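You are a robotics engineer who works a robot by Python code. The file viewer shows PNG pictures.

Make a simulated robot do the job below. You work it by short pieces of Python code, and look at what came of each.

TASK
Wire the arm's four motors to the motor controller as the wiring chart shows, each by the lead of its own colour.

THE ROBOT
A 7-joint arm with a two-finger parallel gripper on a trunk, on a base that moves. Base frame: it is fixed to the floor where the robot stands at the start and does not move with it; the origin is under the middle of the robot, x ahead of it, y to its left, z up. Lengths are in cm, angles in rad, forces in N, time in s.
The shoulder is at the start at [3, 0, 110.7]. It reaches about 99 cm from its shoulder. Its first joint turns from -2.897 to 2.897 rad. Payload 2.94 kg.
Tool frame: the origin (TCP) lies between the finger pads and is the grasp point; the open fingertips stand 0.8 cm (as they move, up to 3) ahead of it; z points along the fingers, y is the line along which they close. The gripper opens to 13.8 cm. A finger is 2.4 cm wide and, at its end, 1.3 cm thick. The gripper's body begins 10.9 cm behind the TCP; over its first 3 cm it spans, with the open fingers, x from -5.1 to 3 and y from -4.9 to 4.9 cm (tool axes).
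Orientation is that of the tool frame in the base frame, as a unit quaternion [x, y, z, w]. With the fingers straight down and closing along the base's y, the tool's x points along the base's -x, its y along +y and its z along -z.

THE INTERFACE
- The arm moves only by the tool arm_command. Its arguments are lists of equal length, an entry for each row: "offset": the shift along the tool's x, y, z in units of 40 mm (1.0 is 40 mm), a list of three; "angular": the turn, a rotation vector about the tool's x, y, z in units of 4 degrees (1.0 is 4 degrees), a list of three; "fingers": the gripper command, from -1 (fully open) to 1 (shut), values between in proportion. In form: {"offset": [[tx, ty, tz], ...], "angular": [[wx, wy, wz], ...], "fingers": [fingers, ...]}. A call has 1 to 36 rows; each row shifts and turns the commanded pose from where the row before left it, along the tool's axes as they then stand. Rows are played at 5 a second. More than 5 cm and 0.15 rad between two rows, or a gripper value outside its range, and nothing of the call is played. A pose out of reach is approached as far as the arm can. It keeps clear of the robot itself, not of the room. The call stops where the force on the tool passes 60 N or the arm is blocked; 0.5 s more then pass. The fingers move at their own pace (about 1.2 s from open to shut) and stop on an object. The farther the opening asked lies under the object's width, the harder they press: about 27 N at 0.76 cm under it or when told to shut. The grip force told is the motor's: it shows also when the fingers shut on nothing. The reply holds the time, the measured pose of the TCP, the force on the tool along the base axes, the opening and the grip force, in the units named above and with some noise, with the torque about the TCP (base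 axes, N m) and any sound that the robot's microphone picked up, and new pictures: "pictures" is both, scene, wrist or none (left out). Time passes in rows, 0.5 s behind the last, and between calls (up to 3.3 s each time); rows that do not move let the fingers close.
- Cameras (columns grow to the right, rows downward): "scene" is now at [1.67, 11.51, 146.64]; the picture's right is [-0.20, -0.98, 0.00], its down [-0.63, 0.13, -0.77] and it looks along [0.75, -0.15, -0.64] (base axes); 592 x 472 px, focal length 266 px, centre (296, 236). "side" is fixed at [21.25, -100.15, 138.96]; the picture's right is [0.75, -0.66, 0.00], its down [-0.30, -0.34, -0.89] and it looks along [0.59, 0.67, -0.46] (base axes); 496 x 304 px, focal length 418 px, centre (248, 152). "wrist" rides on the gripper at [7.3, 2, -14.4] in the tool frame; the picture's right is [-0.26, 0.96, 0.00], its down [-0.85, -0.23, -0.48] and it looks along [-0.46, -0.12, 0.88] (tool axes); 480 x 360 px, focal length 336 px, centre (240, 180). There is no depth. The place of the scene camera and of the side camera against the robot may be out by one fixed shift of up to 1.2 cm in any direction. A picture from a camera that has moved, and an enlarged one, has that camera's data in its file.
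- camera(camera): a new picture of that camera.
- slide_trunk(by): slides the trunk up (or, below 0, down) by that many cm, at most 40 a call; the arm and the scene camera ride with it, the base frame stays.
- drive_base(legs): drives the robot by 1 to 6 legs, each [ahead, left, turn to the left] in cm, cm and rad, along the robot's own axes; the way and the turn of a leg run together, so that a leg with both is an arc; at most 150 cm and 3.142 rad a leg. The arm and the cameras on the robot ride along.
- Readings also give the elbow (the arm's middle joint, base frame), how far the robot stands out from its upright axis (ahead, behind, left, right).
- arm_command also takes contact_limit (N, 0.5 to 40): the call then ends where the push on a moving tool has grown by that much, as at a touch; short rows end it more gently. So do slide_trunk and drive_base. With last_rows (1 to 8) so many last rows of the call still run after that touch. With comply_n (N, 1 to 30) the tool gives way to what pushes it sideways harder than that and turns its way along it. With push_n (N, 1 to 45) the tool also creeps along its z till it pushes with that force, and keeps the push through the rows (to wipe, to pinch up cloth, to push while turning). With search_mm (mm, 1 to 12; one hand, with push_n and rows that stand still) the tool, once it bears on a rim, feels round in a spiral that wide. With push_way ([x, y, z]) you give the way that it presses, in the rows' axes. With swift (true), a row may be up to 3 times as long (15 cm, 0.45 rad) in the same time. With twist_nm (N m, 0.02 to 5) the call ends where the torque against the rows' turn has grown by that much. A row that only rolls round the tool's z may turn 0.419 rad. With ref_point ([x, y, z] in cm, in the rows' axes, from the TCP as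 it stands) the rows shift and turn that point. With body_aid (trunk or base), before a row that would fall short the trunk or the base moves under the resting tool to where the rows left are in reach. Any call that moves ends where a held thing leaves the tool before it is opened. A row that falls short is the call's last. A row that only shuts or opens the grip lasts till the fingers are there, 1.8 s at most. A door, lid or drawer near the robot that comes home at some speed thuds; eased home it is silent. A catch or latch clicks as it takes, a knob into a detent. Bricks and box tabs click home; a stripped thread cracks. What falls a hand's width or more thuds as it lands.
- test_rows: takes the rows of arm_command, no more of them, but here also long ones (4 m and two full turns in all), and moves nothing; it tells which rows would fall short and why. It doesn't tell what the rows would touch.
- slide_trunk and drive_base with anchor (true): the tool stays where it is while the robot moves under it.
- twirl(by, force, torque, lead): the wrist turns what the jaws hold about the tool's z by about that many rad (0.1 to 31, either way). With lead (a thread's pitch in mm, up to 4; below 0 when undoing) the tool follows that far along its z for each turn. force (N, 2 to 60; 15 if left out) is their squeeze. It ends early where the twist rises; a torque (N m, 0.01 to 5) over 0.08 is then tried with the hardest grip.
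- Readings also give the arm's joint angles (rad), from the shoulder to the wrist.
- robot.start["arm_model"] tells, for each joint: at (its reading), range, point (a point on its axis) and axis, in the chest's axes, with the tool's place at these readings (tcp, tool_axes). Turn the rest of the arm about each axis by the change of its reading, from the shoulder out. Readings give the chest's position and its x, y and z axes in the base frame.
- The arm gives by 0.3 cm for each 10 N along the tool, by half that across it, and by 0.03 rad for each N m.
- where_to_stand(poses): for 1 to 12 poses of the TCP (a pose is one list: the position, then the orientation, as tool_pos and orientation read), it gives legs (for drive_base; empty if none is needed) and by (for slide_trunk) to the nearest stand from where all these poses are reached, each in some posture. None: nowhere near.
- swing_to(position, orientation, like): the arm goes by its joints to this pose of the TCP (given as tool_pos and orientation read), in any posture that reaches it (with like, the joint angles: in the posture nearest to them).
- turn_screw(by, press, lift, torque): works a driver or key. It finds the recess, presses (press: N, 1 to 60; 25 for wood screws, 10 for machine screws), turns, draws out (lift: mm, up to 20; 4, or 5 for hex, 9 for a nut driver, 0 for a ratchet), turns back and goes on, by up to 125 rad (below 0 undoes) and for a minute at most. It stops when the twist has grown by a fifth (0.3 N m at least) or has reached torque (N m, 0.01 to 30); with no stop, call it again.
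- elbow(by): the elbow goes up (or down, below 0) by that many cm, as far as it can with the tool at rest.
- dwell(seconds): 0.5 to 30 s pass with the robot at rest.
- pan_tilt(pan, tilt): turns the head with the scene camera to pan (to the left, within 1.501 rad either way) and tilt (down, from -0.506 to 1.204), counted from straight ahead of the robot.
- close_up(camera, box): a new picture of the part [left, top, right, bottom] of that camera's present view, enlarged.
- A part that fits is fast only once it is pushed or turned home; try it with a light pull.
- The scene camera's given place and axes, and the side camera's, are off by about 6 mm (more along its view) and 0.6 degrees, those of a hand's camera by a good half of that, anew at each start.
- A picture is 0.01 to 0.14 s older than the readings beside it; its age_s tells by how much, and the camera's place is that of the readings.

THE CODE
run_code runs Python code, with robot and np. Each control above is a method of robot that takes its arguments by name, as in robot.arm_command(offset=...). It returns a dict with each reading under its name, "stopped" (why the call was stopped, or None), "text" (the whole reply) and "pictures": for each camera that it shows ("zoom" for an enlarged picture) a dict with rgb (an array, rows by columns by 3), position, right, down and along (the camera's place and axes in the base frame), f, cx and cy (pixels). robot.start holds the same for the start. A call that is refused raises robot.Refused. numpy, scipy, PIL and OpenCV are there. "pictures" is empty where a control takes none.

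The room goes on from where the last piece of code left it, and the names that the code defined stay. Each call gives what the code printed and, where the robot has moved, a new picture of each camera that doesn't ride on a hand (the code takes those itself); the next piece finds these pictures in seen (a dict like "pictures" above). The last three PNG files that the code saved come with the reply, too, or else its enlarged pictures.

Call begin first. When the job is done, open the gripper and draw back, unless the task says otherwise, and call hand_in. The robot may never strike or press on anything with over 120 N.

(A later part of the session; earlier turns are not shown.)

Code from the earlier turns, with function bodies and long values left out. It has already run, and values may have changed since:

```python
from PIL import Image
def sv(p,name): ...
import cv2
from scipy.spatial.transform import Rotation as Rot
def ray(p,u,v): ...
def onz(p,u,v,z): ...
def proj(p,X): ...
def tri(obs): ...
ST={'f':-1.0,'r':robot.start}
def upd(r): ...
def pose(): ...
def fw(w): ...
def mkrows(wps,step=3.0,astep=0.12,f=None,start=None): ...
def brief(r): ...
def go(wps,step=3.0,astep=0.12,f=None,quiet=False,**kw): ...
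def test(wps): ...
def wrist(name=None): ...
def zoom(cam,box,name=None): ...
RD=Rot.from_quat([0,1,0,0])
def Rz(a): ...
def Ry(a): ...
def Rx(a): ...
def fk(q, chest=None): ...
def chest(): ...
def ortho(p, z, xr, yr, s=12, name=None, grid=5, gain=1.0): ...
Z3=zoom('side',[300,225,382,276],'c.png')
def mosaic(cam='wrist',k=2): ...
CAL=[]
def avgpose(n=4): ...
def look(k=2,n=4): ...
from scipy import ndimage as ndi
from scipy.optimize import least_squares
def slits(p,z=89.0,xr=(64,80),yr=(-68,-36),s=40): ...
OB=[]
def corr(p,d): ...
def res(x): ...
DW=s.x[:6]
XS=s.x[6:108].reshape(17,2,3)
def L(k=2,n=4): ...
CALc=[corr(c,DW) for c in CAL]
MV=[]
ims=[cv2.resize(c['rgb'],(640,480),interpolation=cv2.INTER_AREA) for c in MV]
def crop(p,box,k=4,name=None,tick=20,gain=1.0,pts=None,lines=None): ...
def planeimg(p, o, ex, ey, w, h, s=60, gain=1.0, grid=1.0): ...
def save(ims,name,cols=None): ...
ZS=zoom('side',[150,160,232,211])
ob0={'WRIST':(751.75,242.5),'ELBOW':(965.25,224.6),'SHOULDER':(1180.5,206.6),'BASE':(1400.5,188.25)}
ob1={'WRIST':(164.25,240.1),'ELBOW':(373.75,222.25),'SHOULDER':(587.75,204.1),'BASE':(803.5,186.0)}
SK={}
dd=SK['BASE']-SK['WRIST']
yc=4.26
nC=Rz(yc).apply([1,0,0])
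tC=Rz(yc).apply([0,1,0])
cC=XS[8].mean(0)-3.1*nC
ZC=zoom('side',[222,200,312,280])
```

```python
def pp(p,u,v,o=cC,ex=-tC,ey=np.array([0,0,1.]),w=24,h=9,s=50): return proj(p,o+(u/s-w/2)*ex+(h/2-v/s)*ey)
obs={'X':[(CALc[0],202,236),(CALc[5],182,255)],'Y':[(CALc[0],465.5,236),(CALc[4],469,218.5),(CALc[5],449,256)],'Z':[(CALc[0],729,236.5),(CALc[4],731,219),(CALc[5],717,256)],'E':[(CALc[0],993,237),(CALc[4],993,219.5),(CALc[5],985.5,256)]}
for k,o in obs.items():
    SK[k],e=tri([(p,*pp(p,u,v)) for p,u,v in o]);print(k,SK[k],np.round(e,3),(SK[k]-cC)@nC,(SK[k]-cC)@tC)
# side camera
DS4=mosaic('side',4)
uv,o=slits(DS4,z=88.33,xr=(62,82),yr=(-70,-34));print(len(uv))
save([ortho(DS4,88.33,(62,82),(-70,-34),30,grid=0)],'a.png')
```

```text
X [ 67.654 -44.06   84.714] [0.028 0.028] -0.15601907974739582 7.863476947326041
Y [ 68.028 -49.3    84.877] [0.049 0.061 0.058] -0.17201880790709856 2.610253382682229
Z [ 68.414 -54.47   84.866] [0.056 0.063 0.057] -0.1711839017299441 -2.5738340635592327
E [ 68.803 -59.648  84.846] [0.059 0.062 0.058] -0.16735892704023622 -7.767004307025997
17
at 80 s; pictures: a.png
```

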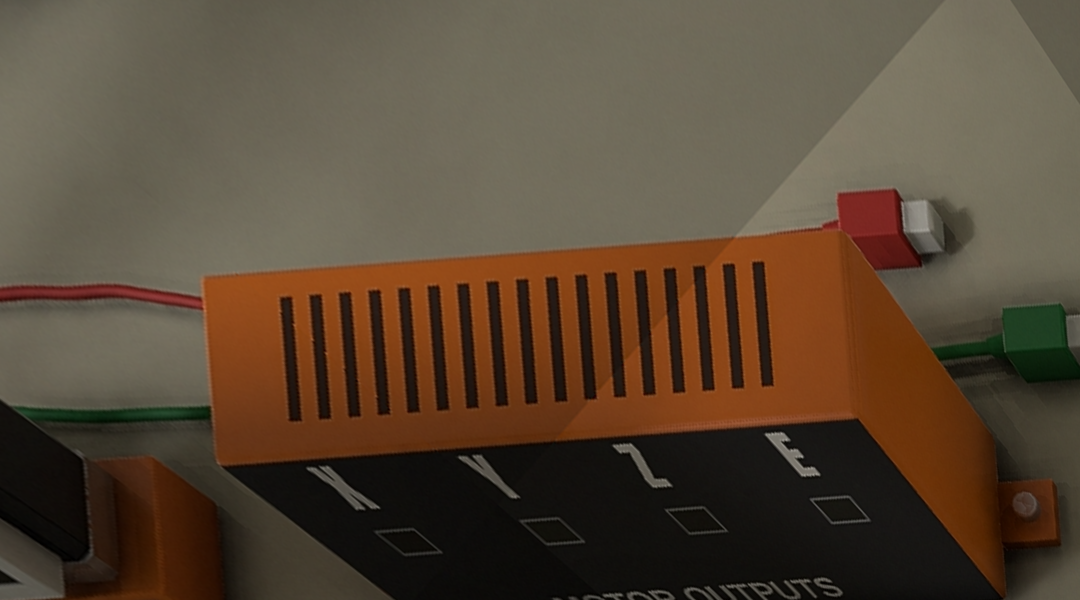

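```python
cF=cC-0.168*nC
for k,t in zip('XYZE',(7.83,2.63,-2.57,-7.77)): SK[k]=cF+t*tC;SK[k][2]=84.84
m=np.mean([SK[k] for k in ob0],0)
for k,t in zip(('WRIST','ELBOW','SHOULDER','BASE'),(-1.5,-.5,.5,1.5)): SK[k]=m+t*6.585*Rz(4.2).apply([0,1,0])
print(SK)
so=[(DS4,XS.reshape(-1,3),np.array(uv).reshape(-1,2),1.5)]
so.append((ZC,np.array([SK[k] for k in 'XYZE']),np.array([pp(ZC,u,258.6) for u in(152,413,675.5,938)]),0.5))
so.append((ZS,np.array([SK['WRIST'],SK['ELBOW']]),np.array([(235,217.5),(135,156.25)]),0.7))
def res(d): return np.concatenate([((proj(corr(p,d),X)-u)/w).ravel() for p,X,u,w in so]+[d[:3]/0.01,d[3:]/0.8])
s=least_squares(res,np.zeros(6));DSD=s.x;print(DSD[:3]*57.3,DSD[3:]);print(s.fun[-18:],np.std(s.fun[:68]))
def SZ(X,half=41,name=None):
    D=corr(robot.camera(camera='side')['pictures']['side'],DSD);u,v=proj(D,X);hv=half*304/496
    u=np.clip(u,half,496-half);v=np.clip(v,hv,304-hv)
    return corr(zoom('side',[round(u-half),round(v-hv),round(u+half),round(v+hv)],name),DSD)
ims=[]
for i in (0,1,2,3,5):
    ims.append(planeimg(MV[i],[77,-4,81.7],[0,-1,0],[1,0,0],14,12,45,1.2))
save(ims,'a.png',3)
Z3c=corr(Z3,DSD)
ims=[planeimg(p,[81,-62,81.7],[0,-1,0],[1,0,0],14,12,45,1.4) for p in (CALc[1],CALc[2],CALc[5],CALc[0],Z3c)]
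save(ims,'b.png',3)
```

```text
{'WRIST': array([ 66.598, -28.928,  84.84 ]), 'ELBOW': array([ 66.116, -22.361,  84.84 ]), 'SHOULDER': array([ 65.634, -15.793,  84.84 ]), 'BASE': array([65.151, -9.226, 84.84 ]), 'X': array([ 67.644, -44.095,  84.84 ]), 'Y': array([ 68.03, -49.28,  84.84]), 'Z': array([ 68.417, -54.466,  84.84 ]), 'E': array([ 68.803, -59.652,  84.84 ])}
[-0.005  0.33  -0.077] [ 0.163 -0.375 -0.497]
[-1.238  0.352 -0.023  0.811  0.418  0.776  0.799  0.68   0.61  -0.325  0.258  0.093 -0.009  0.576 -0.134  0.203 -0.468 -0.622] 0.2903699476430247
at 80 s; pictures: a.png, b.png
```

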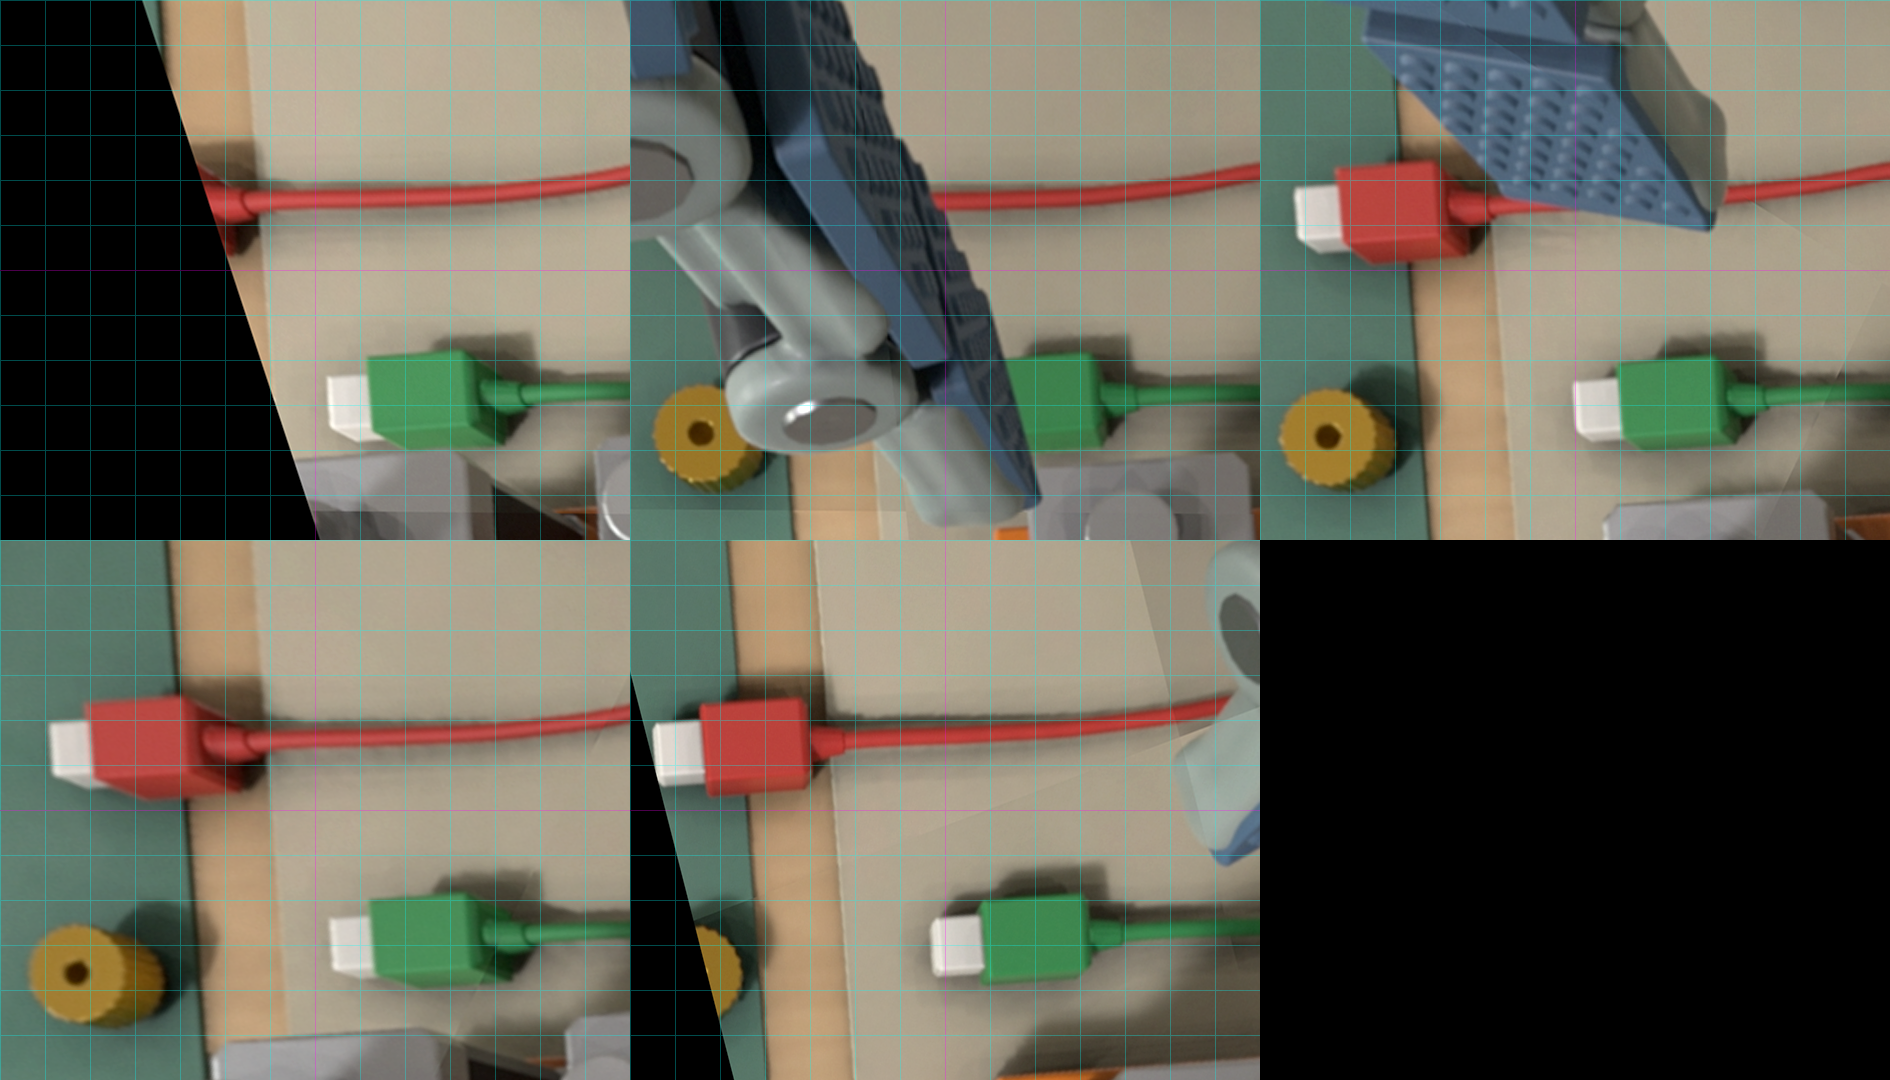

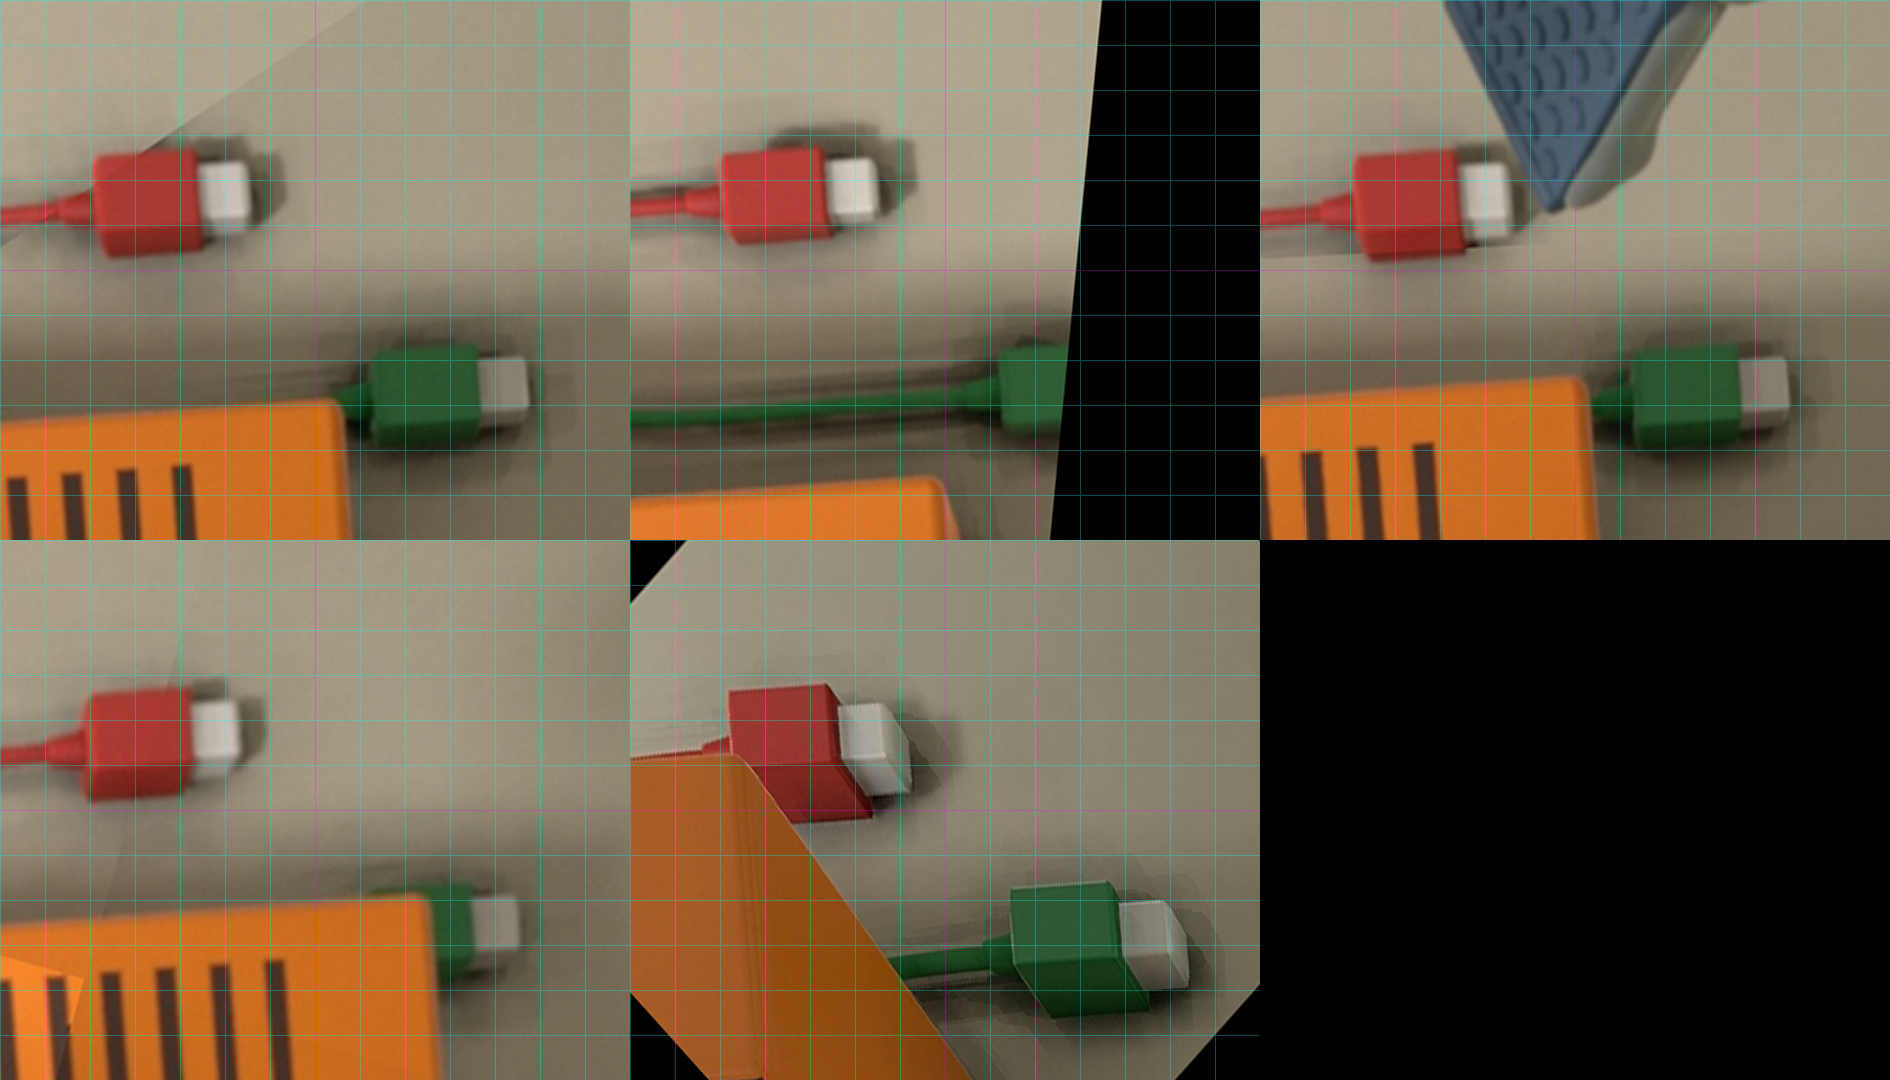

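```python
def box_edges(c,h):
    E=[]
    for ax in range(3):
        a,b=[i for i in range(3) if i!=ax]
        for sa in(-1,1):
            for sb in(-1,1):
                p0=np.array(c,float);p0[a]+=sa*h[a];p0[b]+=sb*h[b];p1=p0.copy();p0[ax]-=h[ax];p1[ax]+=h[ax]
                n1=np.zeros(3);n1[a]=sa;n2=np.zeros(3);n2[b]=sb;E.append((p0,p1,n1,n2))
    return E
DIM=np.array([2.2,1.7,1.4,1.05,1.2,0.85])
def boxes(dim): return [(np.zeros(3),dim[:3]/2),(np.array([dim[0]/2+dim[3]/2,0,0]),dim[3:]/2)]
def hit(o,P,c,h):
    d=P-o;d=np.where(abs(d)<1e-9,1e-9,d);t1=(c-h-o)/d;t2=(c+h-o)/d
    tn=np.minimum(t1,t2).max(1);tf=np.maximum(t1,t2).min(1);return (tn<tf)&(tn<1-1e-3)&(tf>0)
def samples(dim,n=8):
    P=[];T=[];N1=[];N2=[];B=[]
    for bi,(c,h) in enumerate(boxes(dim)):
        for p0,p1,n1,n2 in box_edges(c,h):
            for t in np.linspace(.15,.85,n): P.append(p0+t*(p1-p0));T.append((p1-p0)/np.linalg.norm(p1-p0));N1.append(n1);N2.append(n2);B.append(bi)
    return map(np.array,(P,T,N1,N2,B))
def visible(p,c,R,dim,occ=None):
    P,T,N1,N2,B=samples(dim);o=R.inv().apply(np.array(p['position'])-c)
    f1=((o-P)*N1).sum(1)>0;f2=((o-P)*N2).sum(1)>0;v=f1|f2
    for bi,(bc,bh) in enumerate(boxes(dim)): v&=~(hit(o,P,bc,bh-0.01)&(B!=bi))
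    v&=~hit(o,P,np.array([-dim[0]/2-0.5,0,0]),np.array([.5,.35,.35]))
    if occ is not None: v&=~occ(p,R.apply(P)+c)
    return v,(f1!=f2)
def fitplug(views,c,R,dim=None,free=(0,1,2,5),fitdim=False,rng=(0.3,0.15,0.08,0.05),occ=None,prior=None,verbose=True):
    dim=DIM.copy() if dim is None else dim.copy();c=np.array(c,float);c00=c.copy();R00=R
    for rr in rng:
        ob=[]
        for p in views:
            v,sil=visible(p,c,R,dim,occ);P,T,*_=samples(dim);idx=np.nonzero(v)[0]
            W=R.apply(P[idx])+c;uv=proj(p,W);t=proj(p,W+0.05*R.apply(T[idx]))-uv;t/=np.linalg.norm(t,axis=1,keepdims=True);n=np.stack([-t[:,1],t[:,0]],1)
            sc=p['f']/np.linalg.norm(c-p['position']);rp=max(2.0,rr*sc);ss=np.arange(-rp-1,rp+1.01,0.25)
            im=np.log(np.asarray(p['rgb']).astype(np.float32)+25);prof=0
            for dt in(-2,-1,0,1,2):
                G=(uv[:,None]+ss[None,:,None]*n[:,None]+dt*t[:,None]-0.5).astype(np.float32)
                prof=prof+cv2.remap(im,G[...,0],G[...,1],cv2.INTER_LINEAR,borderMode=cv2.BORDER_REPLICATE)/5
            g=np.linalg.norm(ndi.gaussian_filter1d(prof,3,axis=1,order=1),axis=2)*4
            gw=g*np.exp(-0.5*(ss/rp)**2);k=gw.argmax(1);st=g[np.arange(len(k)),k]
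            H_,W_=im.shape[:2]
            ok=(k>3)&(k<len(ss)-4)&(st>0.04)&(uv[:,0]>3)&(uv[:,0]<W_-3)&(uv[:,1]>3)&(uv[:,1]<H_-3)
            w=np.minimum(st/0.15,1)*np.where(sil[idx],1,0.5)
            ob.append((p,idx[ok],(uv+ss[k][:,None]*n)[ok],n[ok],w[ok]/sc))
        fr=list(free)
        def un(x):
            d=np.zeros(6);d[fr]=x[:len(fr)]
            return c+R.apply(d[:3]),R*Rot.from_rotvec(d[3:]),dim+(x[len(fr):] if fitdim else 0)
        def rs(x):
            c1,R1,d1=un(x);P,*_=samples(d1)
            o=[((proj(p,R1.apply(P[i])+c1)-u)*n).sum(1)*w/0.02 for p,i,u,n,w in ob]
            if prior is not None: o.append(np.r_[R00.inv().apply(c1-c00),(R00.inv()*R1).as_rotvec()]/np.array(prior))
            return np.concatenate(o)
        s=least_squares(rs,np.zeros(len(fr)+(6 if fitdim else 0)),loss='soft_l1');c,R,dim=un(s.x)
    if verbose: print('fit',c,'rpy',R.as_euler('xyz',degrees=True),'n',len(s.fun),'med',np.median(abs(s.fun))*0.02,dim if fitdim else '')
    return c,R,dim
def overlay(p,c,R,dim=None,half=2.6,size=420,gain=1.3,pts=None,lines=None):
    dim=DIM if dim is None else dim
    u,v=proj(p,c+R.apply([0.4,0,0]));hp=int(half*p['f']/np.linalg.norm(c-p['position']));o=R.inv().apply(np.array(p['position'])-c);Ls=[] if lines is None else list(lines)
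    for bi,(bc,bh) in enumerate(boxes(dim)):
        for p0,p1,n1,n2 in box_edges(bc,bh):
            if (o-p0)@n1>0 or (o-p0)@n2>0: Ls.append(R.apply([p0,p1])+c)
    return crop(p,[int(u)-hp,int(v)-hp,int(u)+hp,int(v)+hp],size/(2*hp),tick=0,gain=gain,lines=Ls,pts=pts)
V1=[MV[i] for i in(0,2,3,5)];V2=[CALc[1],CALc[5],Z3c]
g1=fitplug(V1,[74.15,-6.1,81.15],Rz(94),fitdim=True)
g2=fitplug(V2,[78.4,-64.5,81.15],Rz(-86),fitdim=True)
r2=fitplug([CALc[1],CALc[2],CALc[5],CALc[0]],[82.75,-58.2,81.15],Rz(-86),fitdim=True)
r1=fitplug([MV[i] for i in(2,3,5)],[78.5,0.15,81.15],Rz(94),fitdim=True)
save([overlay(p,*g1) for p in V1]+[overlay(p,*g2) for p in V2]+[overlay(MV[5],*r1)],'a.png',4)
```

```text
fit [74.321 -6.057 80.707] rpy [ 0.    0.   94.29] n 420 med 0.016604711888661094 [2.248 1.692 1.23  1.126 1.18  0.689]
fit [ 78.547 -64.51   80.962] rpy [  0.      0.    -87.005] n 346 med 0.01617884191803498 [2.35  1.674 1.198 1.093 1.201 0.779]
fit [ 82.904 -58.224  80.9  ] rpy [  0.      0.    -85.665] n 491 med 0.014853570512686898 [2.297 1.678 1.195 1.085 1.228 0.73 ]
fit [78.708  0.297 80.66 ] rpy [ 0.     0.    94.234] n 298 med 0.01512777893664313 [2.235 1.697 1.282 1.13  1.206 0.801]
at 80 s; pictures: a.png
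```

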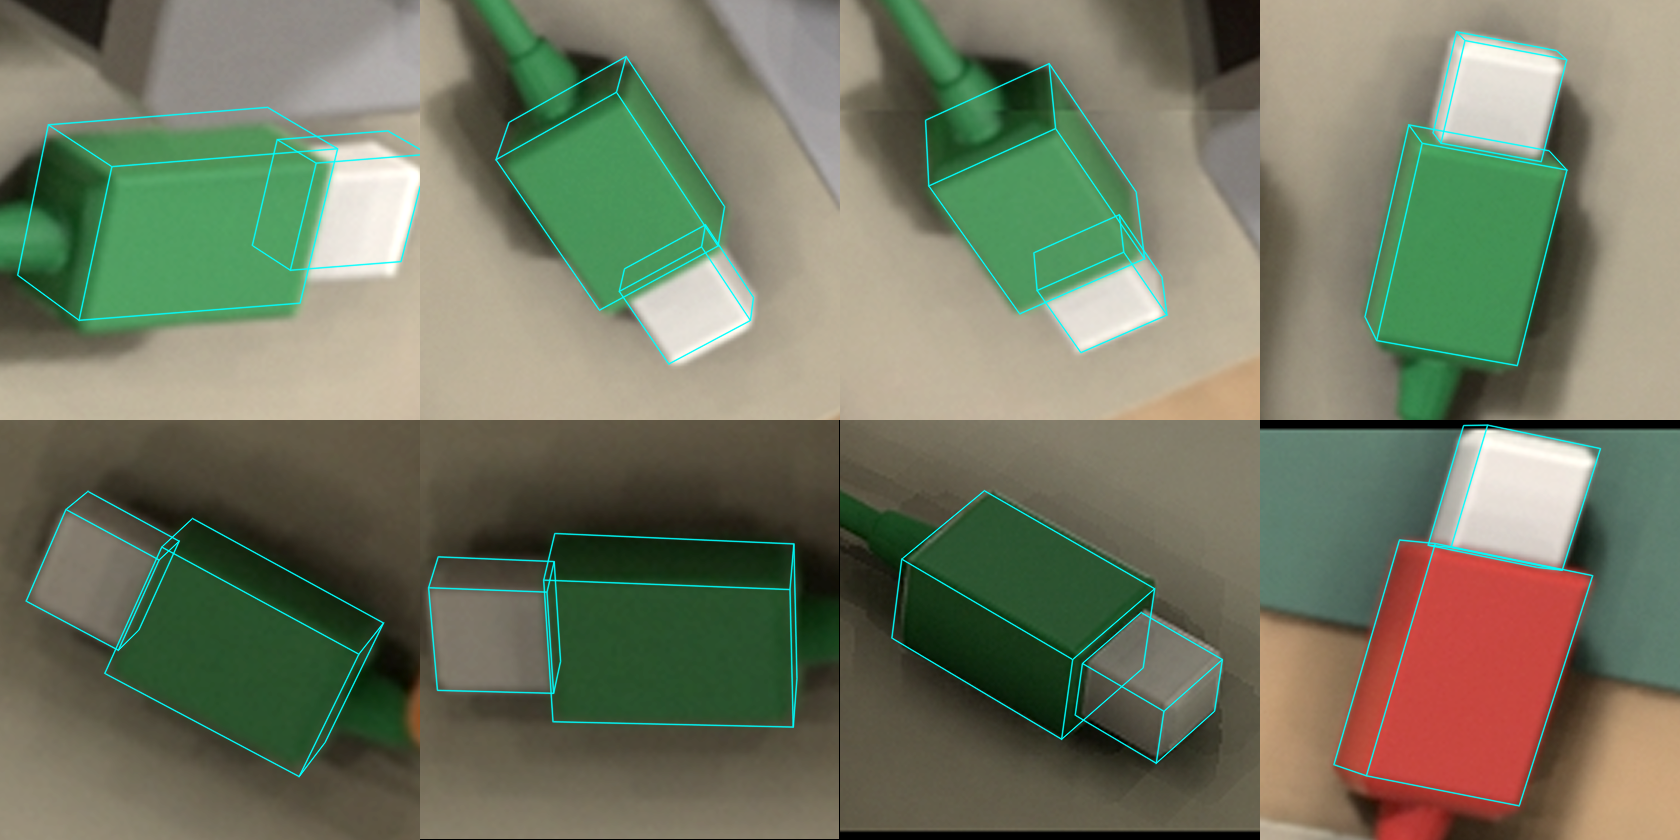

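```python
DIM=np.array([2.25,1.69,1.25,1.1,1.2,0.78])
def uncorr(p,d):
    B=np.array([p['right'],p['down'],p['along']]).T;A=B@Rot.from_rotvec(d[:3]).inv().as_matrix()
    q=dict(p);q.update(position=np.array(p['position'])-A@d[3:6],right=A[:,0],down=A[:,1],along=A[:,2]);return q
RAW=CAL+[uncorr(p,DW) for p in MV];CUR=CALc+MV
PO=[];PX=[]
for (c,R,_),vs in [(g1,[7,9,10,12]),(r1,[9,10,12]),(g2,[1,5]),(r2,[0,1,2,4,5,6])]:
    for v in vs:
        c1,R1,_=fitplug([CUR[v]],c,R,free=(0,1,5),verbose=False);PO.append((v,len(PX),proj(CUR[v],c1),0.7));print(v,c1-c)
    PX.append(c)
for k in ob0:
    PO+= [(7,len(PX),np.array(ob0[k]),0.5),(8,len(PX),np.array(ob1[k]),0.5)];PX.append(SK[k])
for k,o in obs.items():
    for p,u,v in o: PO.append(([i for i,c in enumerate(CALc) if c is p][0],len(PX),pp(p,u,v),0.5))
    PX.append(SK[k])
# slits in MV[4]
NV=len(RAW);NP=len(PX)
def slitm(x):
    R=Rz(x[3]);return np.array([[x[:3]+R.apply([sg*x[4],(i-8)*x[5],0]) for sg in(-1,1)] for i in range(17)]).reshape(-1,3)
def res(x,scale):
    d=x[:6];X=slitm(x[6:12]);P=x[12:12+3*NP].reshape(-1,3);e=x[12+3*NP:].reshape(NV,6);o=[]
    cs=[corr(c,d+ei) for c,ei in zip(RAW,e)]
    for c,ob in zip(cs,OB): o.append((proj(c,X)-ob.reshape(-1,2)).ravel()/0.6)
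    for v,j,u,w in PO: o.append((proj(cs[v],P[j])-u)/w)
    o.append((P[:4,2]-P[:4,2].mean())/0.03);o.append((P[4:,2]-P[4:,2].mean())/0.03)
    if scale: o.append([(x[11]-1)/0.001])
    o.append((e[:,:3]/0.0005).ravel());o.append((e[:,3:]/0.03).ravel());o.append(d[:3]/0.008);o.append(d[3:]/0.4)
    return np.concatenate(o)
x0=np.r_[DW,XS[8].mean(0),4.26,2.05,1.0,np.ravel(PX),np.zeros(6*NV)]
for sc in(0,1):
    s=least_squares(res,x0,args=(sc,));print('cost',s.cost,len(s.fun),'d',s.x[:3]*57.3,s.x[3:6],s.x[6:12]);print(s.x[12:12+3*NP].reshape(-1,3))
    if sc==0: s0=s
print(s.x[12+3*NP:].reshape(NV,6)*[57.3,57.3,57.3,1,1,1])
```

```text
7 [ 0.136 -0.016  0.   ]
9 [-0.032  0.072  0.   ]
10 [ 0.024 -0.015  0.   ]
12 [-0.037  0.02   0.   ]
9 [-0.035  0.039  0.   ]
10 [0.056 0.017 0.   ]
12 [0.004 0.003 0.   ]
1 [-0.046 -0.019  0.   ]
5 [-0.034 -0.033  0.   ]
0 [0.058 0.056 0.   ]
1 [-0.004 -0.055  0.   ]
2 [-0.015  0.039  0.   ]
4 [ 0.14  -0.043  0.   ]
5 [-0.01  -0.049  0.   ]
6 [ 0.041 -0.018  0.   ]
cost 37.265999856714174 640 d [0.451 0.105 0.282] [ 0.21  -0.093 -0.561] [ 71.487 -51.648  88.246   4.44    2.06    0.999]
[[ 74.299  -6.017  80.707]
 [ 78.673   0.344  80.702]
 [ 78.677 -64.527  80.712]
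 [ 83.035 -58.21   80.727]
 [ 66.568 -28.937  84.856]
 [ 66.056 -22.374  84.873]
 [ 65.559 -15.803  84.835]
 [ 65.05   -9.231  84.858]
 [ 67.568 -44.141  84.853]
 [ 67.967 -49.314  84.852]
 [ 68.37  -54.494  84.851]
 [ 68.775 -59.68   84.848]]
cost 37.3225018707564 641 d [0.448 0.107 0.282] [ 0.207 -0.096 -0.573] [ 71.488 -51.647  88.236   4.441   2.062   1.   ]
[[ 74.3    -6.014  80.701]
 [ 78.676   0.35   80.696]
 [ 78.68  -64.534  80.706]
 [ 83.04  -58.213  80.72 ]
 [ 66.565 -28.943  84.849]
 [ 66.053 -22.377  84.865]
 [ 65.556 -15.803  84.827]
 [ 65.047  -9.227  84.851]
 [ 67.566 -44.136  84.845]
 [ 67.965 -49.312  84.843]
 [ 68.368 -54.495  84.842]
 [ 68.773 -59.684  84.839]]
[[-0.003 -0.03  -0.    -0.057  0.011 -0.005]
 [-0.014  0.017 -0.023  0.019  0.035 -0.012]
 [ 0.021 -0.02   0.014 -0.013 -0.036  0.011]
 [-0.001 -0.002  0.006  0.003  0.002 -0.   ]
 [ 0.029  0.008 -0.007  0.006 -0.05  -0.009]
 [-0.008  0.009  0.018  0.026  0.013  0.026]
 [-0.015  0.007 -0.008  0.005  0.019 -0.014]
 [ 0.007  0.005 -0.012 -0.004 -0.007 -0.006]
 [ 0.012  0.01   0.01   0.02  -0.025  0.003]
 [-0.003 -0.008 -0.001 -0.012  0.002 -0.005]
 [-0.01   0.001  0.     0.     0.014 -0.003]
 [-0.    -0.     0.    -0.     0.    -0.   ]
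 [-0.014  0.004  0.003  0.009  0.021  0.01 ]]
at 80 s; pictures: none, as the robot has not moved
```

```python
DW=s.x[:6].copy();PP=s.x[12:12+3*NP].reshape(-1,3);XS=slitm(s.x[6:12]).reshape(17,2,3)
CALc=[corr(c,DW) for c in RAW[:7]];MV=[corr(c,DW) for c in RAW[7:]]
YAW=4.42;nS=Rz(YAW).apply([1,0,0]);tS=Rz(YAW).apply([0,1,0])
for k,P in zip(['WRIST','ELBOW','SHOULDER','BASE','X','Y','Z','E'],PP[4:]): SK[k]=np.array([P[0],P[1],84.845])
so=[(DS4,XS.reshape(-1,3),np.array(uv).reshape(-1,2),1.5),(ZC,np.array([SK[k] for k in 'XYZE']),so[1][2],0.5),(ZS,np.array([SK['WRIST'],SK['ELBOW']]),so[2][2],0.7)]
for j,c in((2,g2),(3,r2)):
    c1,_,_=fitplug([Z3c],c[0],c[1],free=(0,1,5)); so.append((Z3,PP[j][None],proj(Z3c,c1)[None],1.0))
def res(d): return np.concatenate([((proj(corr(p,d),X)-u)/w).ravel() for p,X,u,w in so]+[d[:3]/0.01,d[3:]/0.8])
s2=least_squares(res,np.zeros(6));DSD=s2.x;print(DSD[:3]*57.3,DSD[3:]);print(s2.fun[-22:],np.std(s2.fun[:68]))
test([([72,-8,106],Rz(20)*RD),([82,0,106],Rz(100)*Ry(-15)*RD)])
save([ortho(MV[0],80.07,(55,102),(-50,5),14),ortho(MV[1],80.07,(55,102),(-30,25),14)],'a.png')
```

```text
fit [ 78.582 -64.552  80.962] rpy [  0.      0.    -85.495] n 133 med 0.009214728759700551 
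fit [ 83.05  -58.223  80.9  ] rpy [  0.      0.    -85.421] n 124 med 0.01016414853774346 
[-0.231  0.229  0.143] [ 0.357 -0.698 -0.58 ]
[-1.445  0.413 -0.235  0.391  0.487 -0.148  1.312 -0.732  1.397 -0.926  0.3    0.067  0.84   0.663 -0.431  0.293 -0.403  0.4    0.249  0.446 -0.873 -0.725] 0.33847134427893677
every row is in reach
at 80 s; pictures: scene, side, a.png
```

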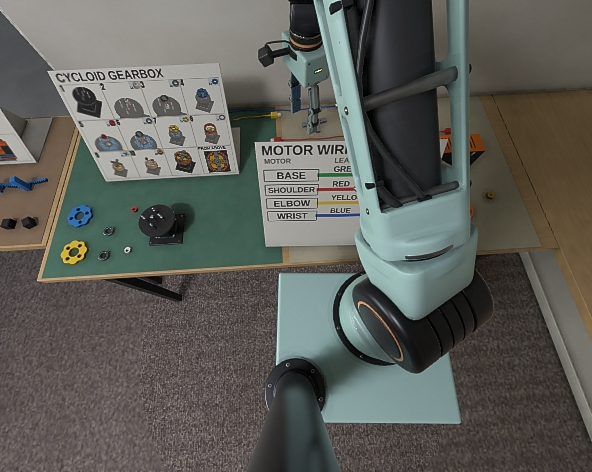

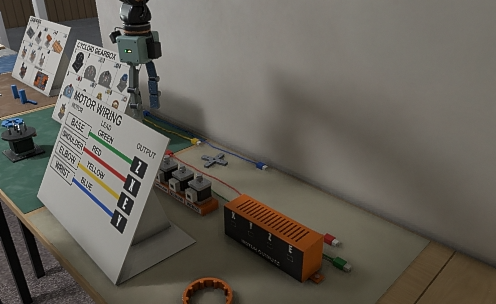

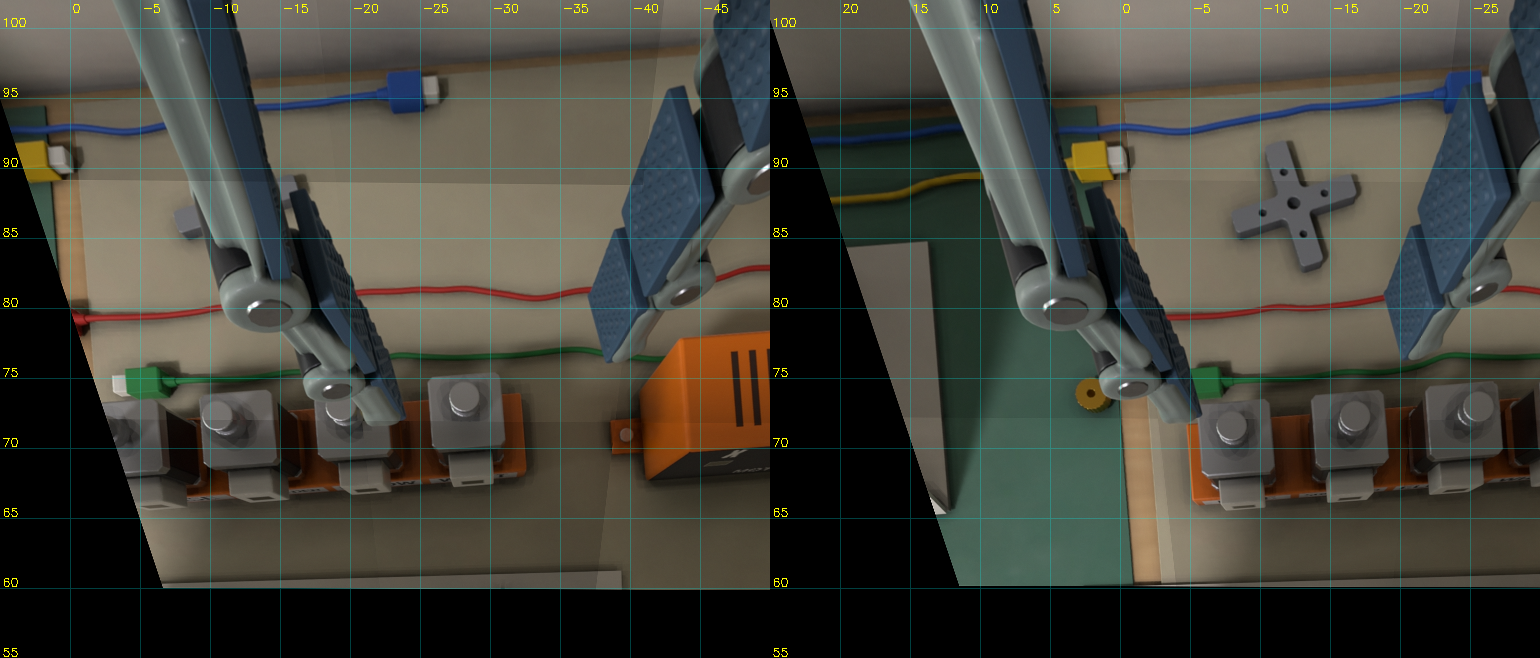

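```python
r=go([([72,-8,106],Rz(20)*RD),([83,-3,106],Rz(100)*Ry(-15)*RD)],f=fw(9)); print(r['joint angles'],r['elbow'])
B1=L(3); sv(B1,'a.png')
print(np.array(B1['position']))
ortho(B1,80.07,(70,102),(-20,65),14,'b.png',gain=1.4);
```

```text
t 85.7 pos [82.99, -2.99, 106.12] q [0.76, -0.637, -0.097, -0.082] F [0.2, -1.0, 1.2] T [-0.05, 0.02, 0.02] open 8.97 gf 0.1 stop None
    ["joints allow a turn about the tool's z of: [4.887, -1.745]"]
[-0.021, 0.953, 0.291, 0.99, 0.019, 1.215, -1.562] [51.16, -18.06, 140.45]
[ 82.741 -14.341 118.357]
at 88 s; pictures: scene, side, a.png, b.png
```

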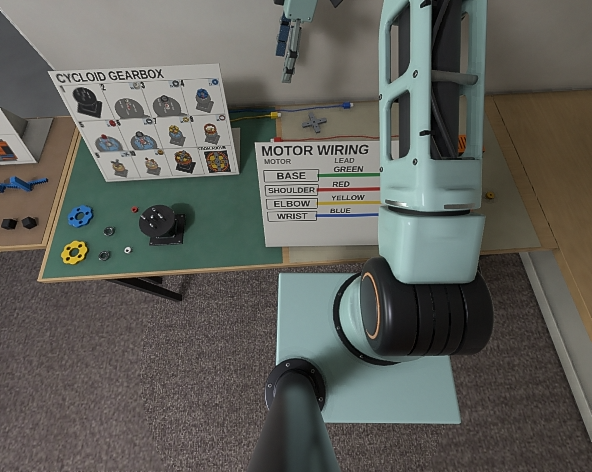

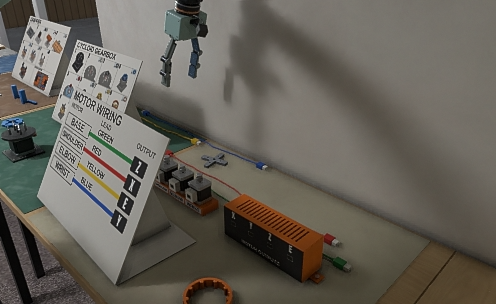

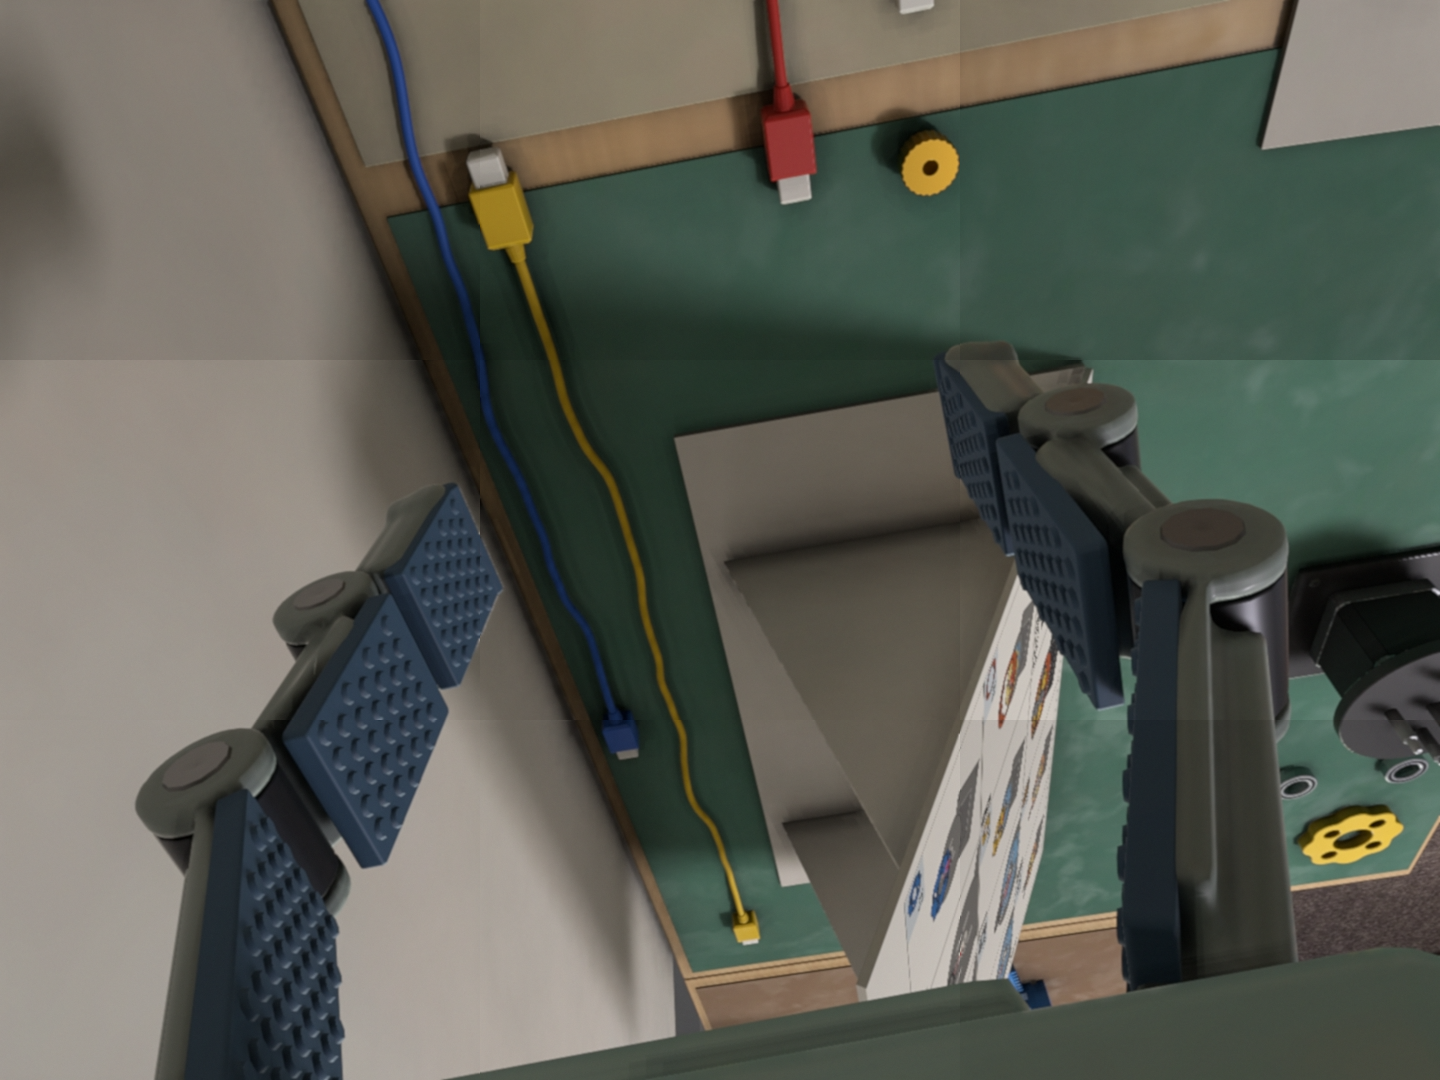

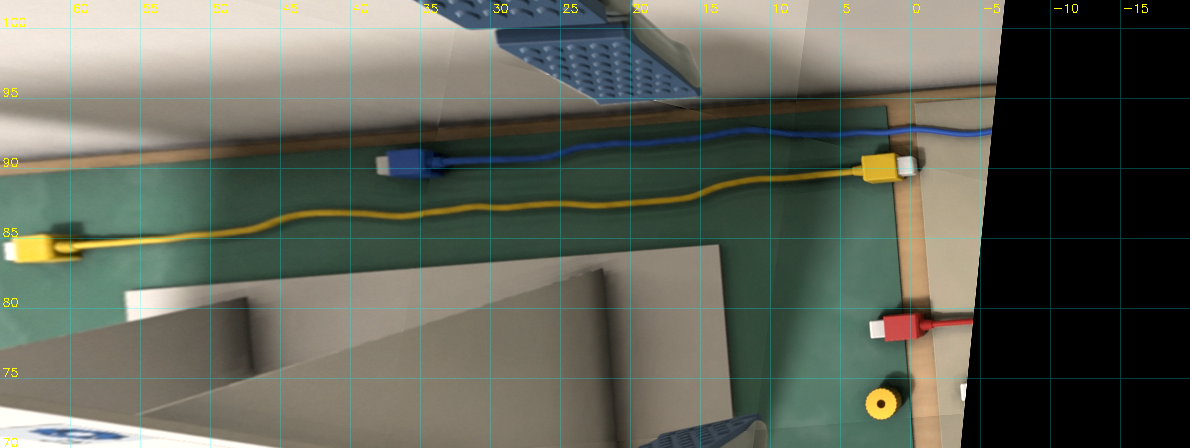

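```python
r=go([([72,-10,110],Rz(60)*RD),([70,-52,110],Rz(45)*RD),([70,-54,98],Rz(43)*RD)],f=fw(1.7))
tp,tR,_,_=avgpose();print(tp,ST['r']['opening'])
Zf=SZ(tp+[0,0,1],55)
ex,ey,ez=tR.as_matrix().T
i1=planeimg(Zf,tp+1.2*ex+ez*(-2),-ey,-ez,10,14,60,1.5)
WF=corr(zoom('wrist',[160,90,340,225]),DW)
r=go([(None,Rz(133)*RD)])
tp2,tR2,_,_=avgpose()
Zf2=SZ(tp2+[0,0,1],55)
ex,ey,ez=tR2.as_matrix().T
i2=planeimg(Zf2,tp2+1.5*ey+ez*(-2),ex,-ez,10,14,60,1.5)
save([i1,i2],'a.png')
Zf3=corr(zoom('side',[200,0,400,160]),DSD)
Image.fromarray(planeimg(Zf3,tp2+2.2*ey+ez*(-18),ex,-ez,26,28,30,1.5,grid=2)).save('b.png')
```

```text
t 93.6 pos [70.22, -53.88, 97.87] q [-0.369, 0.929, 0.0, 0.001] F [0.3, -0.6, -0.1] T [0.01, 0.04, -0.01] open 1.7 gf 0.0 stop None
    ["joints allow a turn about the tool's z of: [4.887, -2.094]"]
[ 70.22  -53.86   97.865] 1.7
t 98.8 pos [70.1, -54.09, 97.88] q [0.916, -0.401, 0.0, 0.001] F [-0.8, -0.5, 0.0] T [0.01, 0.01, -0.02] open 1.7 gf 0.0 stop None
    ["joints allow a turn about the tool's z of: [6.283, -0.524]"]
at 101 s; pictures: scene, side, a.png, b.png
```

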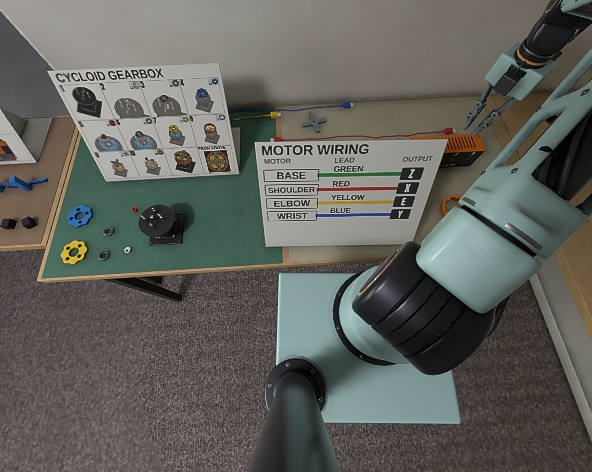

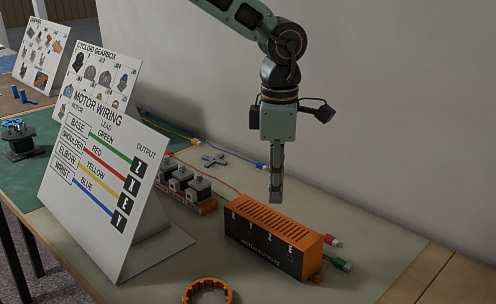

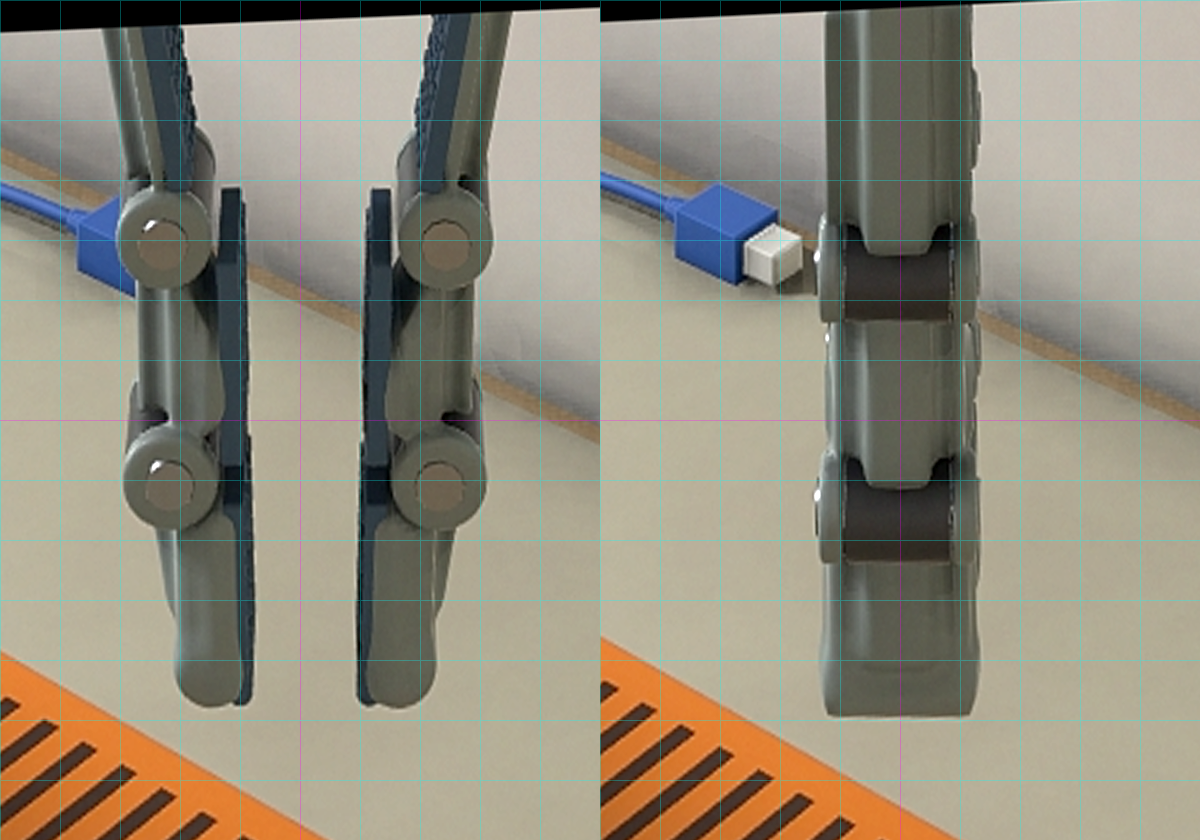

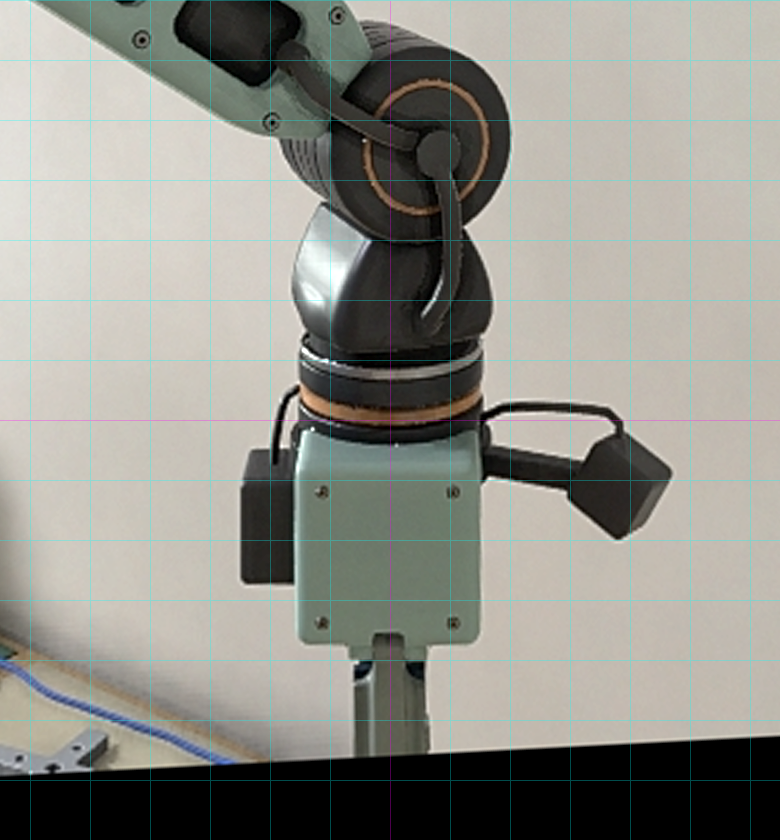

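```python
r=go([([70,-54,112],Rz(60)*RD),([62,-38,116],Rz(15)*RD)],f=fw(9)); C1=L(2)
r=go([([62,-3,116],Rz(15)*RD)]); C2=L(2)
r=go([([58,-8,116],Rz(90)*RD)]); C3=L(2)
save([C1['rgb'],C2['rgb'],C3['rgb']],'a.png',2)
save([planeimg(MV[i],[69,-8,87.4],[0,-1,0],[1,0,0],12,12,45,1.2) for i in (1,2,3,5)],'b.png',2)
```

```text
t 105.0 pos [62.05, -38.02, 116.15] q [-0.131, 0.991, 0.002, 0.002] F [-1.2, 0.5, 1.2] T [-0.03, -0.01, 0.0] open 8.97 gf 0.1 stop None
    ["joints allow a turn about the tool's z of: [4.538, -2.443]"]
t 109.9 pos [61.95, -2.99, 115.97] q [-0.132, 0.991, -0.001, -0.003] F [0.3, -0.2, 0.1] T [0.05, -0.03, 0.02] open 8.97 gf 0.1 stop None
    ["joints allow a turn about the tool's z of: [2.967, -3.316]"]
t 114.6 pos [57.85, -8.01, 115.77] q [0.708, -0.706, 0.0, 0.001] F [0.3, -0.1, 0.0] T [0.01, 0.02, -0.01] open 8.97 gf 0.0 stop None
    ["joints allow a turn about the tool's z of: [4.189, -1.745]"]
at 117 s; pictures: scene, side, a.png, b.png
```

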